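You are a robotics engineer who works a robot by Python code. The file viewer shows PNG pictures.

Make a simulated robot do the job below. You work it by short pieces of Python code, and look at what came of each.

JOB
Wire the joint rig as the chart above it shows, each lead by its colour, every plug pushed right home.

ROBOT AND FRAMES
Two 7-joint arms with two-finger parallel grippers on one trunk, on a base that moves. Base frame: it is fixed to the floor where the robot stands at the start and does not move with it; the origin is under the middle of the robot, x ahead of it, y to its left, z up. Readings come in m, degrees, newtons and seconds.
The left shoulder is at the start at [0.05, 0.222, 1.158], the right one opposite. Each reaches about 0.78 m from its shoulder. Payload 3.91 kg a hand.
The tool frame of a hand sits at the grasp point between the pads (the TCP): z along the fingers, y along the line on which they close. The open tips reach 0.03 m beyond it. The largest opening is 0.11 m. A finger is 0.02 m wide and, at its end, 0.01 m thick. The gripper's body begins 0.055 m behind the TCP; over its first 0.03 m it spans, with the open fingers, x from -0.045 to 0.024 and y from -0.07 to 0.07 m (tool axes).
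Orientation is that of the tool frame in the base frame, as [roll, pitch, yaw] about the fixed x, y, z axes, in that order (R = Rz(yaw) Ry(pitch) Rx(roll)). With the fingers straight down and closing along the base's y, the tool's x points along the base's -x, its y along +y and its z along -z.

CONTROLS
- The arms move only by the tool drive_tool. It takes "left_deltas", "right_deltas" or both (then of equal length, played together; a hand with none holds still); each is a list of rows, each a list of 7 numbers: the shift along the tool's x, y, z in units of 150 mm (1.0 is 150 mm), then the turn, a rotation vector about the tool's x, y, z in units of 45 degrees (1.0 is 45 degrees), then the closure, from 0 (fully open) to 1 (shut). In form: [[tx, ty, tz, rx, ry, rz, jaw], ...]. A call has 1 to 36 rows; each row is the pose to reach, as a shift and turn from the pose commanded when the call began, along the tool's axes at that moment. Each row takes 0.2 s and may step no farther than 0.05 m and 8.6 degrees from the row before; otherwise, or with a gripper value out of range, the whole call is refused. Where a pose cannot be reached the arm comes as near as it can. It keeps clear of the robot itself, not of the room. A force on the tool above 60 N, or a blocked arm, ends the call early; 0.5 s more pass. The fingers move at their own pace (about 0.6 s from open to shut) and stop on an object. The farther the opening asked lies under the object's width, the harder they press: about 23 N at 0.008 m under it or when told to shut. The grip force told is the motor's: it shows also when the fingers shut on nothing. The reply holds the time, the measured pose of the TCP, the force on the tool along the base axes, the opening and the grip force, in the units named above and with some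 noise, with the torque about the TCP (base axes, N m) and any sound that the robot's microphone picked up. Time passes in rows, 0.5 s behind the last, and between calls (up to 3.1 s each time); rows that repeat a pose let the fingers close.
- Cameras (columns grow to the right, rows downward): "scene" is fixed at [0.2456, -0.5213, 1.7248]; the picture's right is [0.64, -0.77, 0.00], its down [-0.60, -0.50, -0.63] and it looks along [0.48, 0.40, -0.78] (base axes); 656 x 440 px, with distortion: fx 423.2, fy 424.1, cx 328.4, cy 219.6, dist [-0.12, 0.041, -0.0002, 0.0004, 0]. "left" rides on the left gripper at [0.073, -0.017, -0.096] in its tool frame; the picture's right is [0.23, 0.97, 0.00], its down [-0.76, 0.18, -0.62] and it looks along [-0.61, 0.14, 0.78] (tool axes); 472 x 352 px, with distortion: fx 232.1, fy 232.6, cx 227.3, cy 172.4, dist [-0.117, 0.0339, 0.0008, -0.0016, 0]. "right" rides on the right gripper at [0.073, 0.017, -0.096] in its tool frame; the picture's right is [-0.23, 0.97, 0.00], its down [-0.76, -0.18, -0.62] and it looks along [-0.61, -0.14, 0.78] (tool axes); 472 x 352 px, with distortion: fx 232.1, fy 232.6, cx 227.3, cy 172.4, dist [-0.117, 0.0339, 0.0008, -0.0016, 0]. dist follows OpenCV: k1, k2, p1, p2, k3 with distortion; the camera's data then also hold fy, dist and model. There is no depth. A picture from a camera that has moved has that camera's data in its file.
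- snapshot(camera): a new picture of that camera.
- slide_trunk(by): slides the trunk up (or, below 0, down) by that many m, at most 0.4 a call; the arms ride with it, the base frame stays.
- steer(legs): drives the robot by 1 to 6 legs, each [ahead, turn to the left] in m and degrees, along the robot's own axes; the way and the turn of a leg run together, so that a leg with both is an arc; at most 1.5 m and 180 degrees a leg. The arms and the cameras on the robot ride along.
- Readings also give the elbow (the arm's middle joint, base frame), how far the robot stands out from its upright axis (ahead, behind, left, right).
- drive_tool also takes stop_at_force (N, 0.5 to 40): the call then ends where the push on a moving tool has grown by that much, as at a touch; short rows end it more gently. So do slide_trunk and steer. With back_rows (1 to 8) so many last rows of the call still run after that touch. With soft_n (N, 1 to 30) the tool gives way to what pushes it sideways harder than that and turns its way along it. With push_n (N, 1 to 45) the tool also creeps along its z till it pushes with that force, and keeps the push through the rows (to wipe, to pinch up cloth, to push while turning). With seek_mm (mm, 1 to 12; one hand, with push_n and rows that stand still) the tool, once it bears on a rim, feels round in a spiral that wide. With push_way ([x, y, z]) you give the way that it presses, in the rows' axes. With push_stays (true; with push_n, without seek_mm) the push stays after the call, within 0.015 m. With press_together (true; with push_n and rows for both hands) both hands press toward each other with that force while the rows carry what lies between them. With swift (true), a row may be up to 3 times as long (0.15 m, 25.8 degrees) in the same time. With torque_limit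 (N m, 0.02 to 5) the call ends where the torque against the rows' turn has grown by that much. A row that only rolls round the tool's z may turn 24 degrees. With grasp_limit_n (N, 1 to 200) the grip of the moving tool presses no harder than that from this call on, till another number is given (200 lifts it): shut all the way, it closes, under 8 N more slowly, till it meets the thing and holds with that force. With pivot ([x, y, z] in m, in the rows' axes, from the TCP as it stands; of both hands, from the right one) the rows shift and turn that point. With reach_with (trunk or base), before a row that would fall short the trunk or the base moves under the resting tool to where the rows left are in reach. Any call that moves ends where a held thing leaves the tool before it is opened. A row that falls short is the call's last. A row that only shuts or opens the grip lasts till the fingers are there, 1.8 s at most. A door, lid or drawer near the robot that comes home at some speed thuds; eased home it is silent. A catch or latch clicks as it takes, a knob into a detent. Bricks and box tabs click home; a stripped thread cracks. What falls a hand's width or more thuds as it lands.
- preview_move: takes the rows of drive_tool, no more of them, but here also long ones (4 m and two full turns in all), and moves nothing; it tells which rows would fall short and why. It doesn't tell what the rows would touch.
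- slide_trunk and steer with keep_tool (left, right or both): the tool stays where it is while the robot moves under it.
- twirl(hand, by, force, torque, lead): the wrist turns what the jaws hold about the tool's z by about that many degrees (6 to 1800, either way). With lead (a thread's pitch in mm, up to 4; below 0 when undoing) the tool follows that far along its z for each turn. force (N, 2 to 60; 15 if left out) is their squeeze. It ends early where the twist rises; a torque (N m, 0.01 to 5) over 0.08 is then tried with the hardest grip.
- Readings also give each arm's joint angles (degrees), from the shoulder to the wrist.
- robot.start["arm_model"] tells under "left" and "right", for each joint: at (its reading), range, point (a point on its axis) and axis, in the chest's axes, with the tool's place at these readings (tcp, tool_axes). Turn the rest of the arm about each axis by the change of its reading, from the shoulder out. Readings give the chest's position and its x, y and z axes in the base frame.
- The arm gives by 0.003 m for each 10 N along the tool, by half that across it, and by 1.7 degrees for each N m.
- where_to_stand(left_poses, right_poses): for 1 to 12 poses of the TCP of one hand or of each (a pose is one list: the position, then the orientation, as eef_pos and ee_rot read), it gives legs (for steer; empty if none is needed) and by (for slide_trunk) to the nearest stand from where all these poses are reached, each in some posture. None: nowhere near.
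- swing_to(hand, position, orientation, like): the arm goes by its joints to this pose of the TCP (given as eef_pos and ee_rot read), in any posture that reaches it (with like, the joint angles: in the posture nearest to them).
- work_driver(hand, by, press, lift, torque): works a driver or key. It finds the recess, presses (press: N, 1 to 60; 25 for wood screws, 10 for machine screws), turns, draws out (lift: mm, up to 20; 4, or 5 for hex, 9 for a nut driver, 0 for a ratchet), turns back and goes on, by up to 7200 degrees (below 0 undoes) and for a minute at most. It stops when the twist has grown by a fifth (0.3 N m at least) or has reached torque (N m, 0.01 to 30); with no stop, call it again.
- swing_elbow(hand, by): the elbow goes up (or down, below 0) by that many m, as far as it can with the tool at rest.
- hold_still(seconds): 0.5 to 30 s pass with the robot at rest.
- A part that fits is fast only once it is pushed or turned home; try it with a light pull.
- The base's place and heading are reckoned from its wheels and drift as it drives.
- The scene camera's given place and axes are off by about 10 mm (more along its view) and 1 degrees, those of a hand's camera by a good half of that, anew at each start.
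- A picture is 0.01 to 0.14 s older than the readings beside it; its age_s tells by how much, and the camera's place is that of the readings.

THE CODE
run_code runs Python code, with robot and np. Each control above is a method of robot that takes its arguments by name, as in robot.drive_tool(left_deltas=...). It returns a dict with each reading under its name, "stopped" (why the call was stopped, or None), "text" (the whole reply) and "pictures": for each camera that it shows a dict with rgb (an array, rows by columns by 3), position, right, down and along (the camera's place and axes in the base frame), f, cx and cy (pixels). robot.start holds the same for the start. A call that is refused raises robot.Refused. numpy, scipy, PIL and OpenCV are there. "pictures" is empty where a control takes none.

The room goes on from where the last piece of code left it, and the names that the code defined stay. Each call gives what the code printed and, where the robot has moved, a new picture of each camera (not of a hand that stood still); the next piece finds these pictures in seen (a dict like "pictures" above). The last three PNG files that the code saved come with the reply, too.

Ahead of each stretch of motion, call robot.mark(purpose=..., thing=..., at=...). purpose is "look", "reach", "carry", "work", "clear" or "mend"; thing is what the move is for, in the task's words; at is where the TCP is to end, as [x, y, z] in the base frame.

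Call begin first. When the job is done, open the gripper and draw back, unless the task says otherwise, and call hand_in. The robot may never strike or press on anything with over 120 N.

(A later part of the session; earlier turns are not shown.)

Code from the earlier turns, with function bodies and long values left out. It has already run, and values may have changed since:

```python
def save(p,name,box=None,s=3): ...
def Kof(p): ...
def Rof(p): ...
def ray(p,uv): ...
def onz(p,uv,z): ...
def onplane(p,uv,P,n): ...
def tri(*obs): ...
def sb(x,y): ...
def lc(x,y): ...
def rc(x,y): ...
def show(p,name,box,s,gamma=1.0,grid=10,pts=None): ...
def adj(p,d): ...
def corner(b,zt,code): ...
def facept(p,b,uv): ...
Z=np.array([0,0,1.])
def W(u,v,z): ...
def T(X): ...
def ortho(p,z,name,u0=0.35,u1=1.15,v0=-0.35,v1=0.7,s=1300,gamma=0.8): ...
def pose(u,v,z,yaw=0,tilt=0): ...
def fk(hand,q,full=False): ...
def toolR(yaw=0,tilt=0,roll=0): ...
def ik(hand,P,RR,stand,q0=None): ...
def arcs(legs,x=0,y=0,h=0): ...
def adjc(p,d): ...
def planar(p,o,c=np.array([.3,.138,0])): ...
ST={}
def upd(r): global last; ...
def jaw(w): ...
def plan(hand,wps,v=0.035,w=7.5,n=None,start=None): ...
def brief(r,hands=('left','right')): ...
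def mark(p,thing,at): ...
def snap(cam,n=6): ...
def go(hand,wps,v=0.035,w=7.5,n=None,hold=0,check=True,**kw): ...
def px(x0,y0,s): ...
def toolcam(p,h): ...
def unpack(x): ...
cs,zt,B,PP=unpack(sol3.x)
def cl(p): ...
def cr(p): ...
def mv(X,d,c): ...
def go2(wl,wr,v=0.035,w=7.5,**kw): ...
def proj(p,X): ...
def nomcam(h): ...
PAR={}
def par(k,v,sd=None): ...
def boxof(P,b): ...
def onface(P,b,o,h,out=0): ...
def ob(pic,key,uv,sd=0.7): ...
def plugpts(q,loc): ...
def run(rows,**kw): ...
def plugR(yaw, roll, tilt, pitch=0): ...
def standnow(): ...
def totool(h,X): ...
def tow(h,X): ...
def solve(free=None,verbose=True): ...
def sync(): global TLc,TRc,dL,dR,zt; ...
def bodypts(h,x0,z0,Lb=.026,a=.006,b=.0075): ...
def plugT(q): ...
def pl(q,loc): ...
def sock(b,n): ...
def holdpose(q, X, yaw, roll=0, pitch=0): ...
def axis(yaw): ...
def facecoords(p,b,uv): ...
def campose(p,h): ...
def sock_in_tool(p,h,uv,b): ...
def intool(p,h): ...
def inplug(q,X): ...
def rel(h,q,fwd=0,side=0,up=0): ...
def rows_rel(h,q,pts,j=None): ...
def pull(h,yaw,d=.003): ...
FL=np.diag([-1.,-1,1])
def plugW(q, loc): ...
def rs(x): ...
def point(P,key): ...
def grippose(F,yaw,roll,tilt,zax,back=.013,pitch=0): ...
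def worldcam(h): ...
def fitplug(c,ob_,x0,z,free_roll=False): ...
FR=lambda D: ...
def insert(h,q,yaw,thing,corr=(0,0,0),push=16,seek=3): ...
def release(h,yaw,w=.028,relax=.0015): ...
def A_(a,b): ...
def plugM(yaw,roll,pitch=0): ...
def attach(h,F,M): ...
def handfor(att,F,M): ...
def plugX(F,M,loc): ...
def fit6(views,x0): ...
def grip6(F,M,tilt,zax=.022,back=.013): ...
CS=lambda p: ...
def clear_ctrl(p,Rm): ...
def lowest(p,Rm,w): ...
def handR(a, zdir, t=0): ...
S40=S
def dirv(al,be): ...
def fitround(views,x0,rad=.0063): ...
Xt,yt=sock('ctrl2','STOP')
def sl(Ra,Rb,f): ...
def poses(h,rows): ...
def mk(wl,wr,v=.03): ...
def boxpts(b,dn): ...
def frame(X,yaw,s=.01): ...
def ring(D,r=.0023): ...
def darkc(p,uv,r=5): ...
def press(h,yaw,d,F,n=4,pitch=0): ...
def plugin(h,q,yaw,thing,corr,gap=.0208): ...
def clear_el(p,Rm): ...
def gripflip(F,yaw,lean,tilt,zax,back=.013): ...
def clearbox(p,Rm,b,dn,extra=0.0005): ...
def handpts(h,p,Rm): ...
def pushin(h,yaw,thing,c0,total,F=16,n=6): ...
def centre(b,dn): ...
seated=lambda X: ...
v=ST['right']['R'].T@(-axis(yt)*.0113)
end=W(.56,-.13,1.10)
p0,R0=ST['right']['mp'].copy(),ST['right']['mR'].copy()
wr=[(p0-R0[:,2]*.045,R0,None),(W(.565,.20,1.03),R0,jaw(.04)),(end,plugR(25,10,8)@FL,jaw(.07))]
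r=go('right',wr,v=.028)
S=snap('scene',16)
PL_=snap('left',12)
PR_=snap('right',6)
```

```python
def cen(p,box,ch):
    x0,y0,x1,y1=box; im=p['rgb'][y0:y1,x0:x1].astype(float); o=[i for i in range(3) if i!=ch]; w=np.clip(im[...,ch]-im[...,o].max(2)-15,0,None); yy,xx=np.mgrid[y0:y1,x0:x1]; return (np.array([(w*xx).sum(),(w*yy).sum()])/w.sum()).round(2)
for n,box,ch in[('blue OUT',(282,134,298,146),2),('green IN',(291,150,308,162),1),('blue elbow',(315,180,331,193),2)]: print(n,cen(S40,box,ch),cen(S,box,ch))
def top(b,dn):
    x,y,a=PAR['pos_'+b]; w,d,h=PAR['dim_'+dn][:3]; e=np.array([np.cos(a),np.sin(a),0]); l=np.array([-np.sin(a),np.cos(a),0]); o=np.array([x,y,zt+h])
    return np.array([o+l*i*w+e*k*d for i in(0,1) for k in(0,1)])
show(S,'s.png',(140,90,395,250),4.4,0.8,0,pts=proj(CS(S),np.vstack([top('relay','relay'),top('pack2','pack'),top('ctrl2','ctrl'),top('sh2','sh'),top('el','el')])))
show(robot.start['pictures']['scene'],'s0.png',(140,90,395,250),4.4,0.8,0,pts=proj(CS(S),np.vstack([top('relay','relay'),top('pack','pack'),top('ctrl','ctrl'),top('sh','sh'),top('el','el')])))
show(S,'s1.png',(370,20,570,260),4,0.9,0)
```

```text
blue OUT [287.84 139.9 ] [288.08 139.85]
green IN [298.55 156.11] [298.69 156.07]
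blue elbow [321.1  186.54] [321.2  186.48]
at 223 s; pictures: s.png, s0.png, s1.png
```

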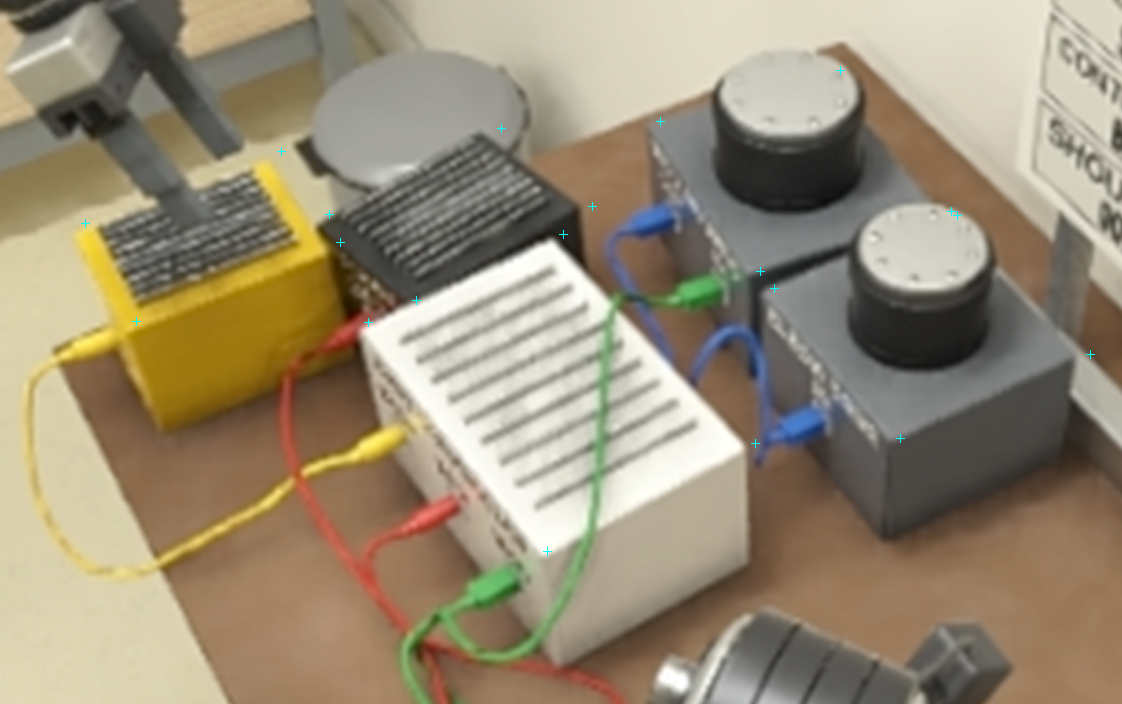

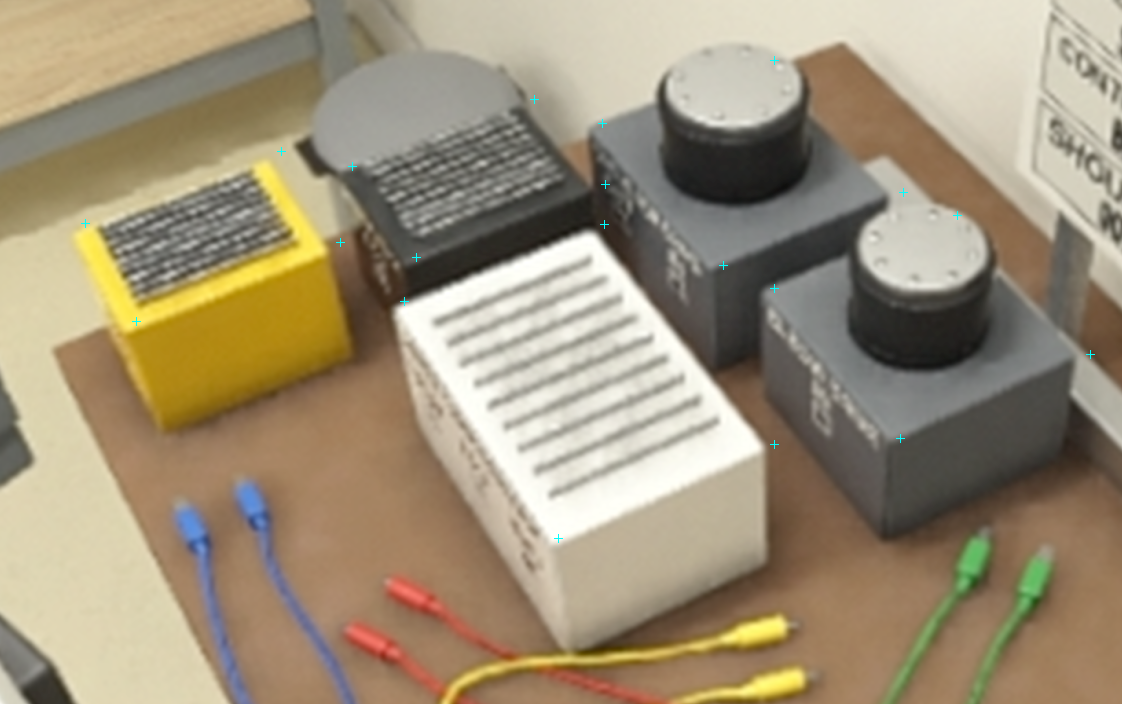

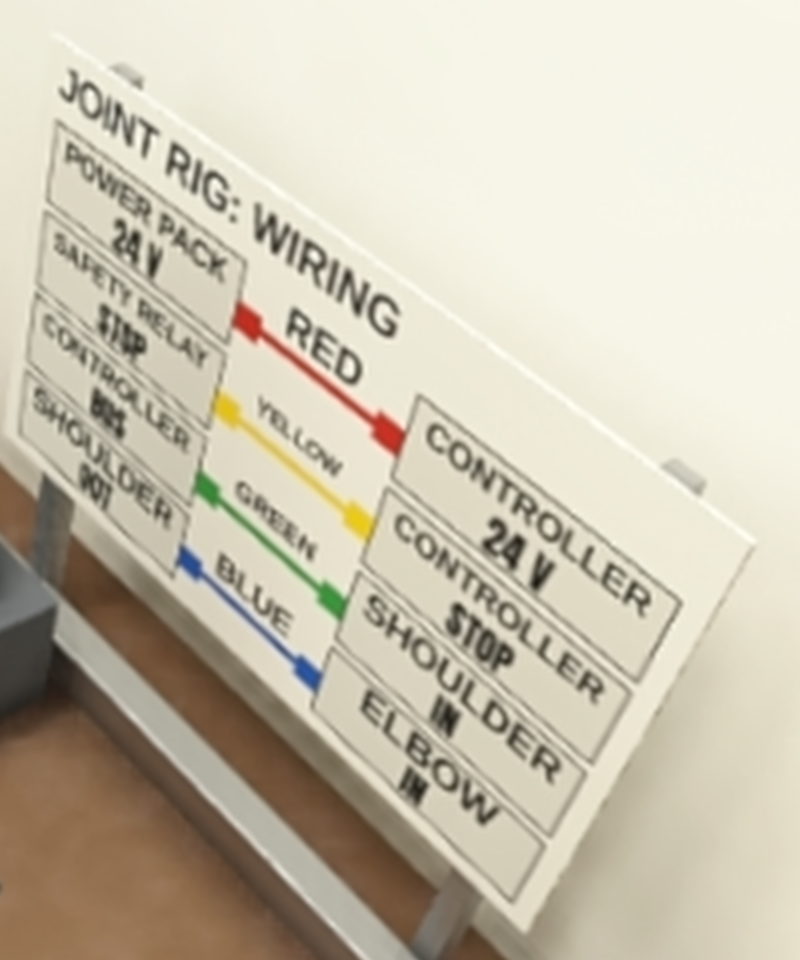

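Request:
hand_in()

```text
Handed in.
```

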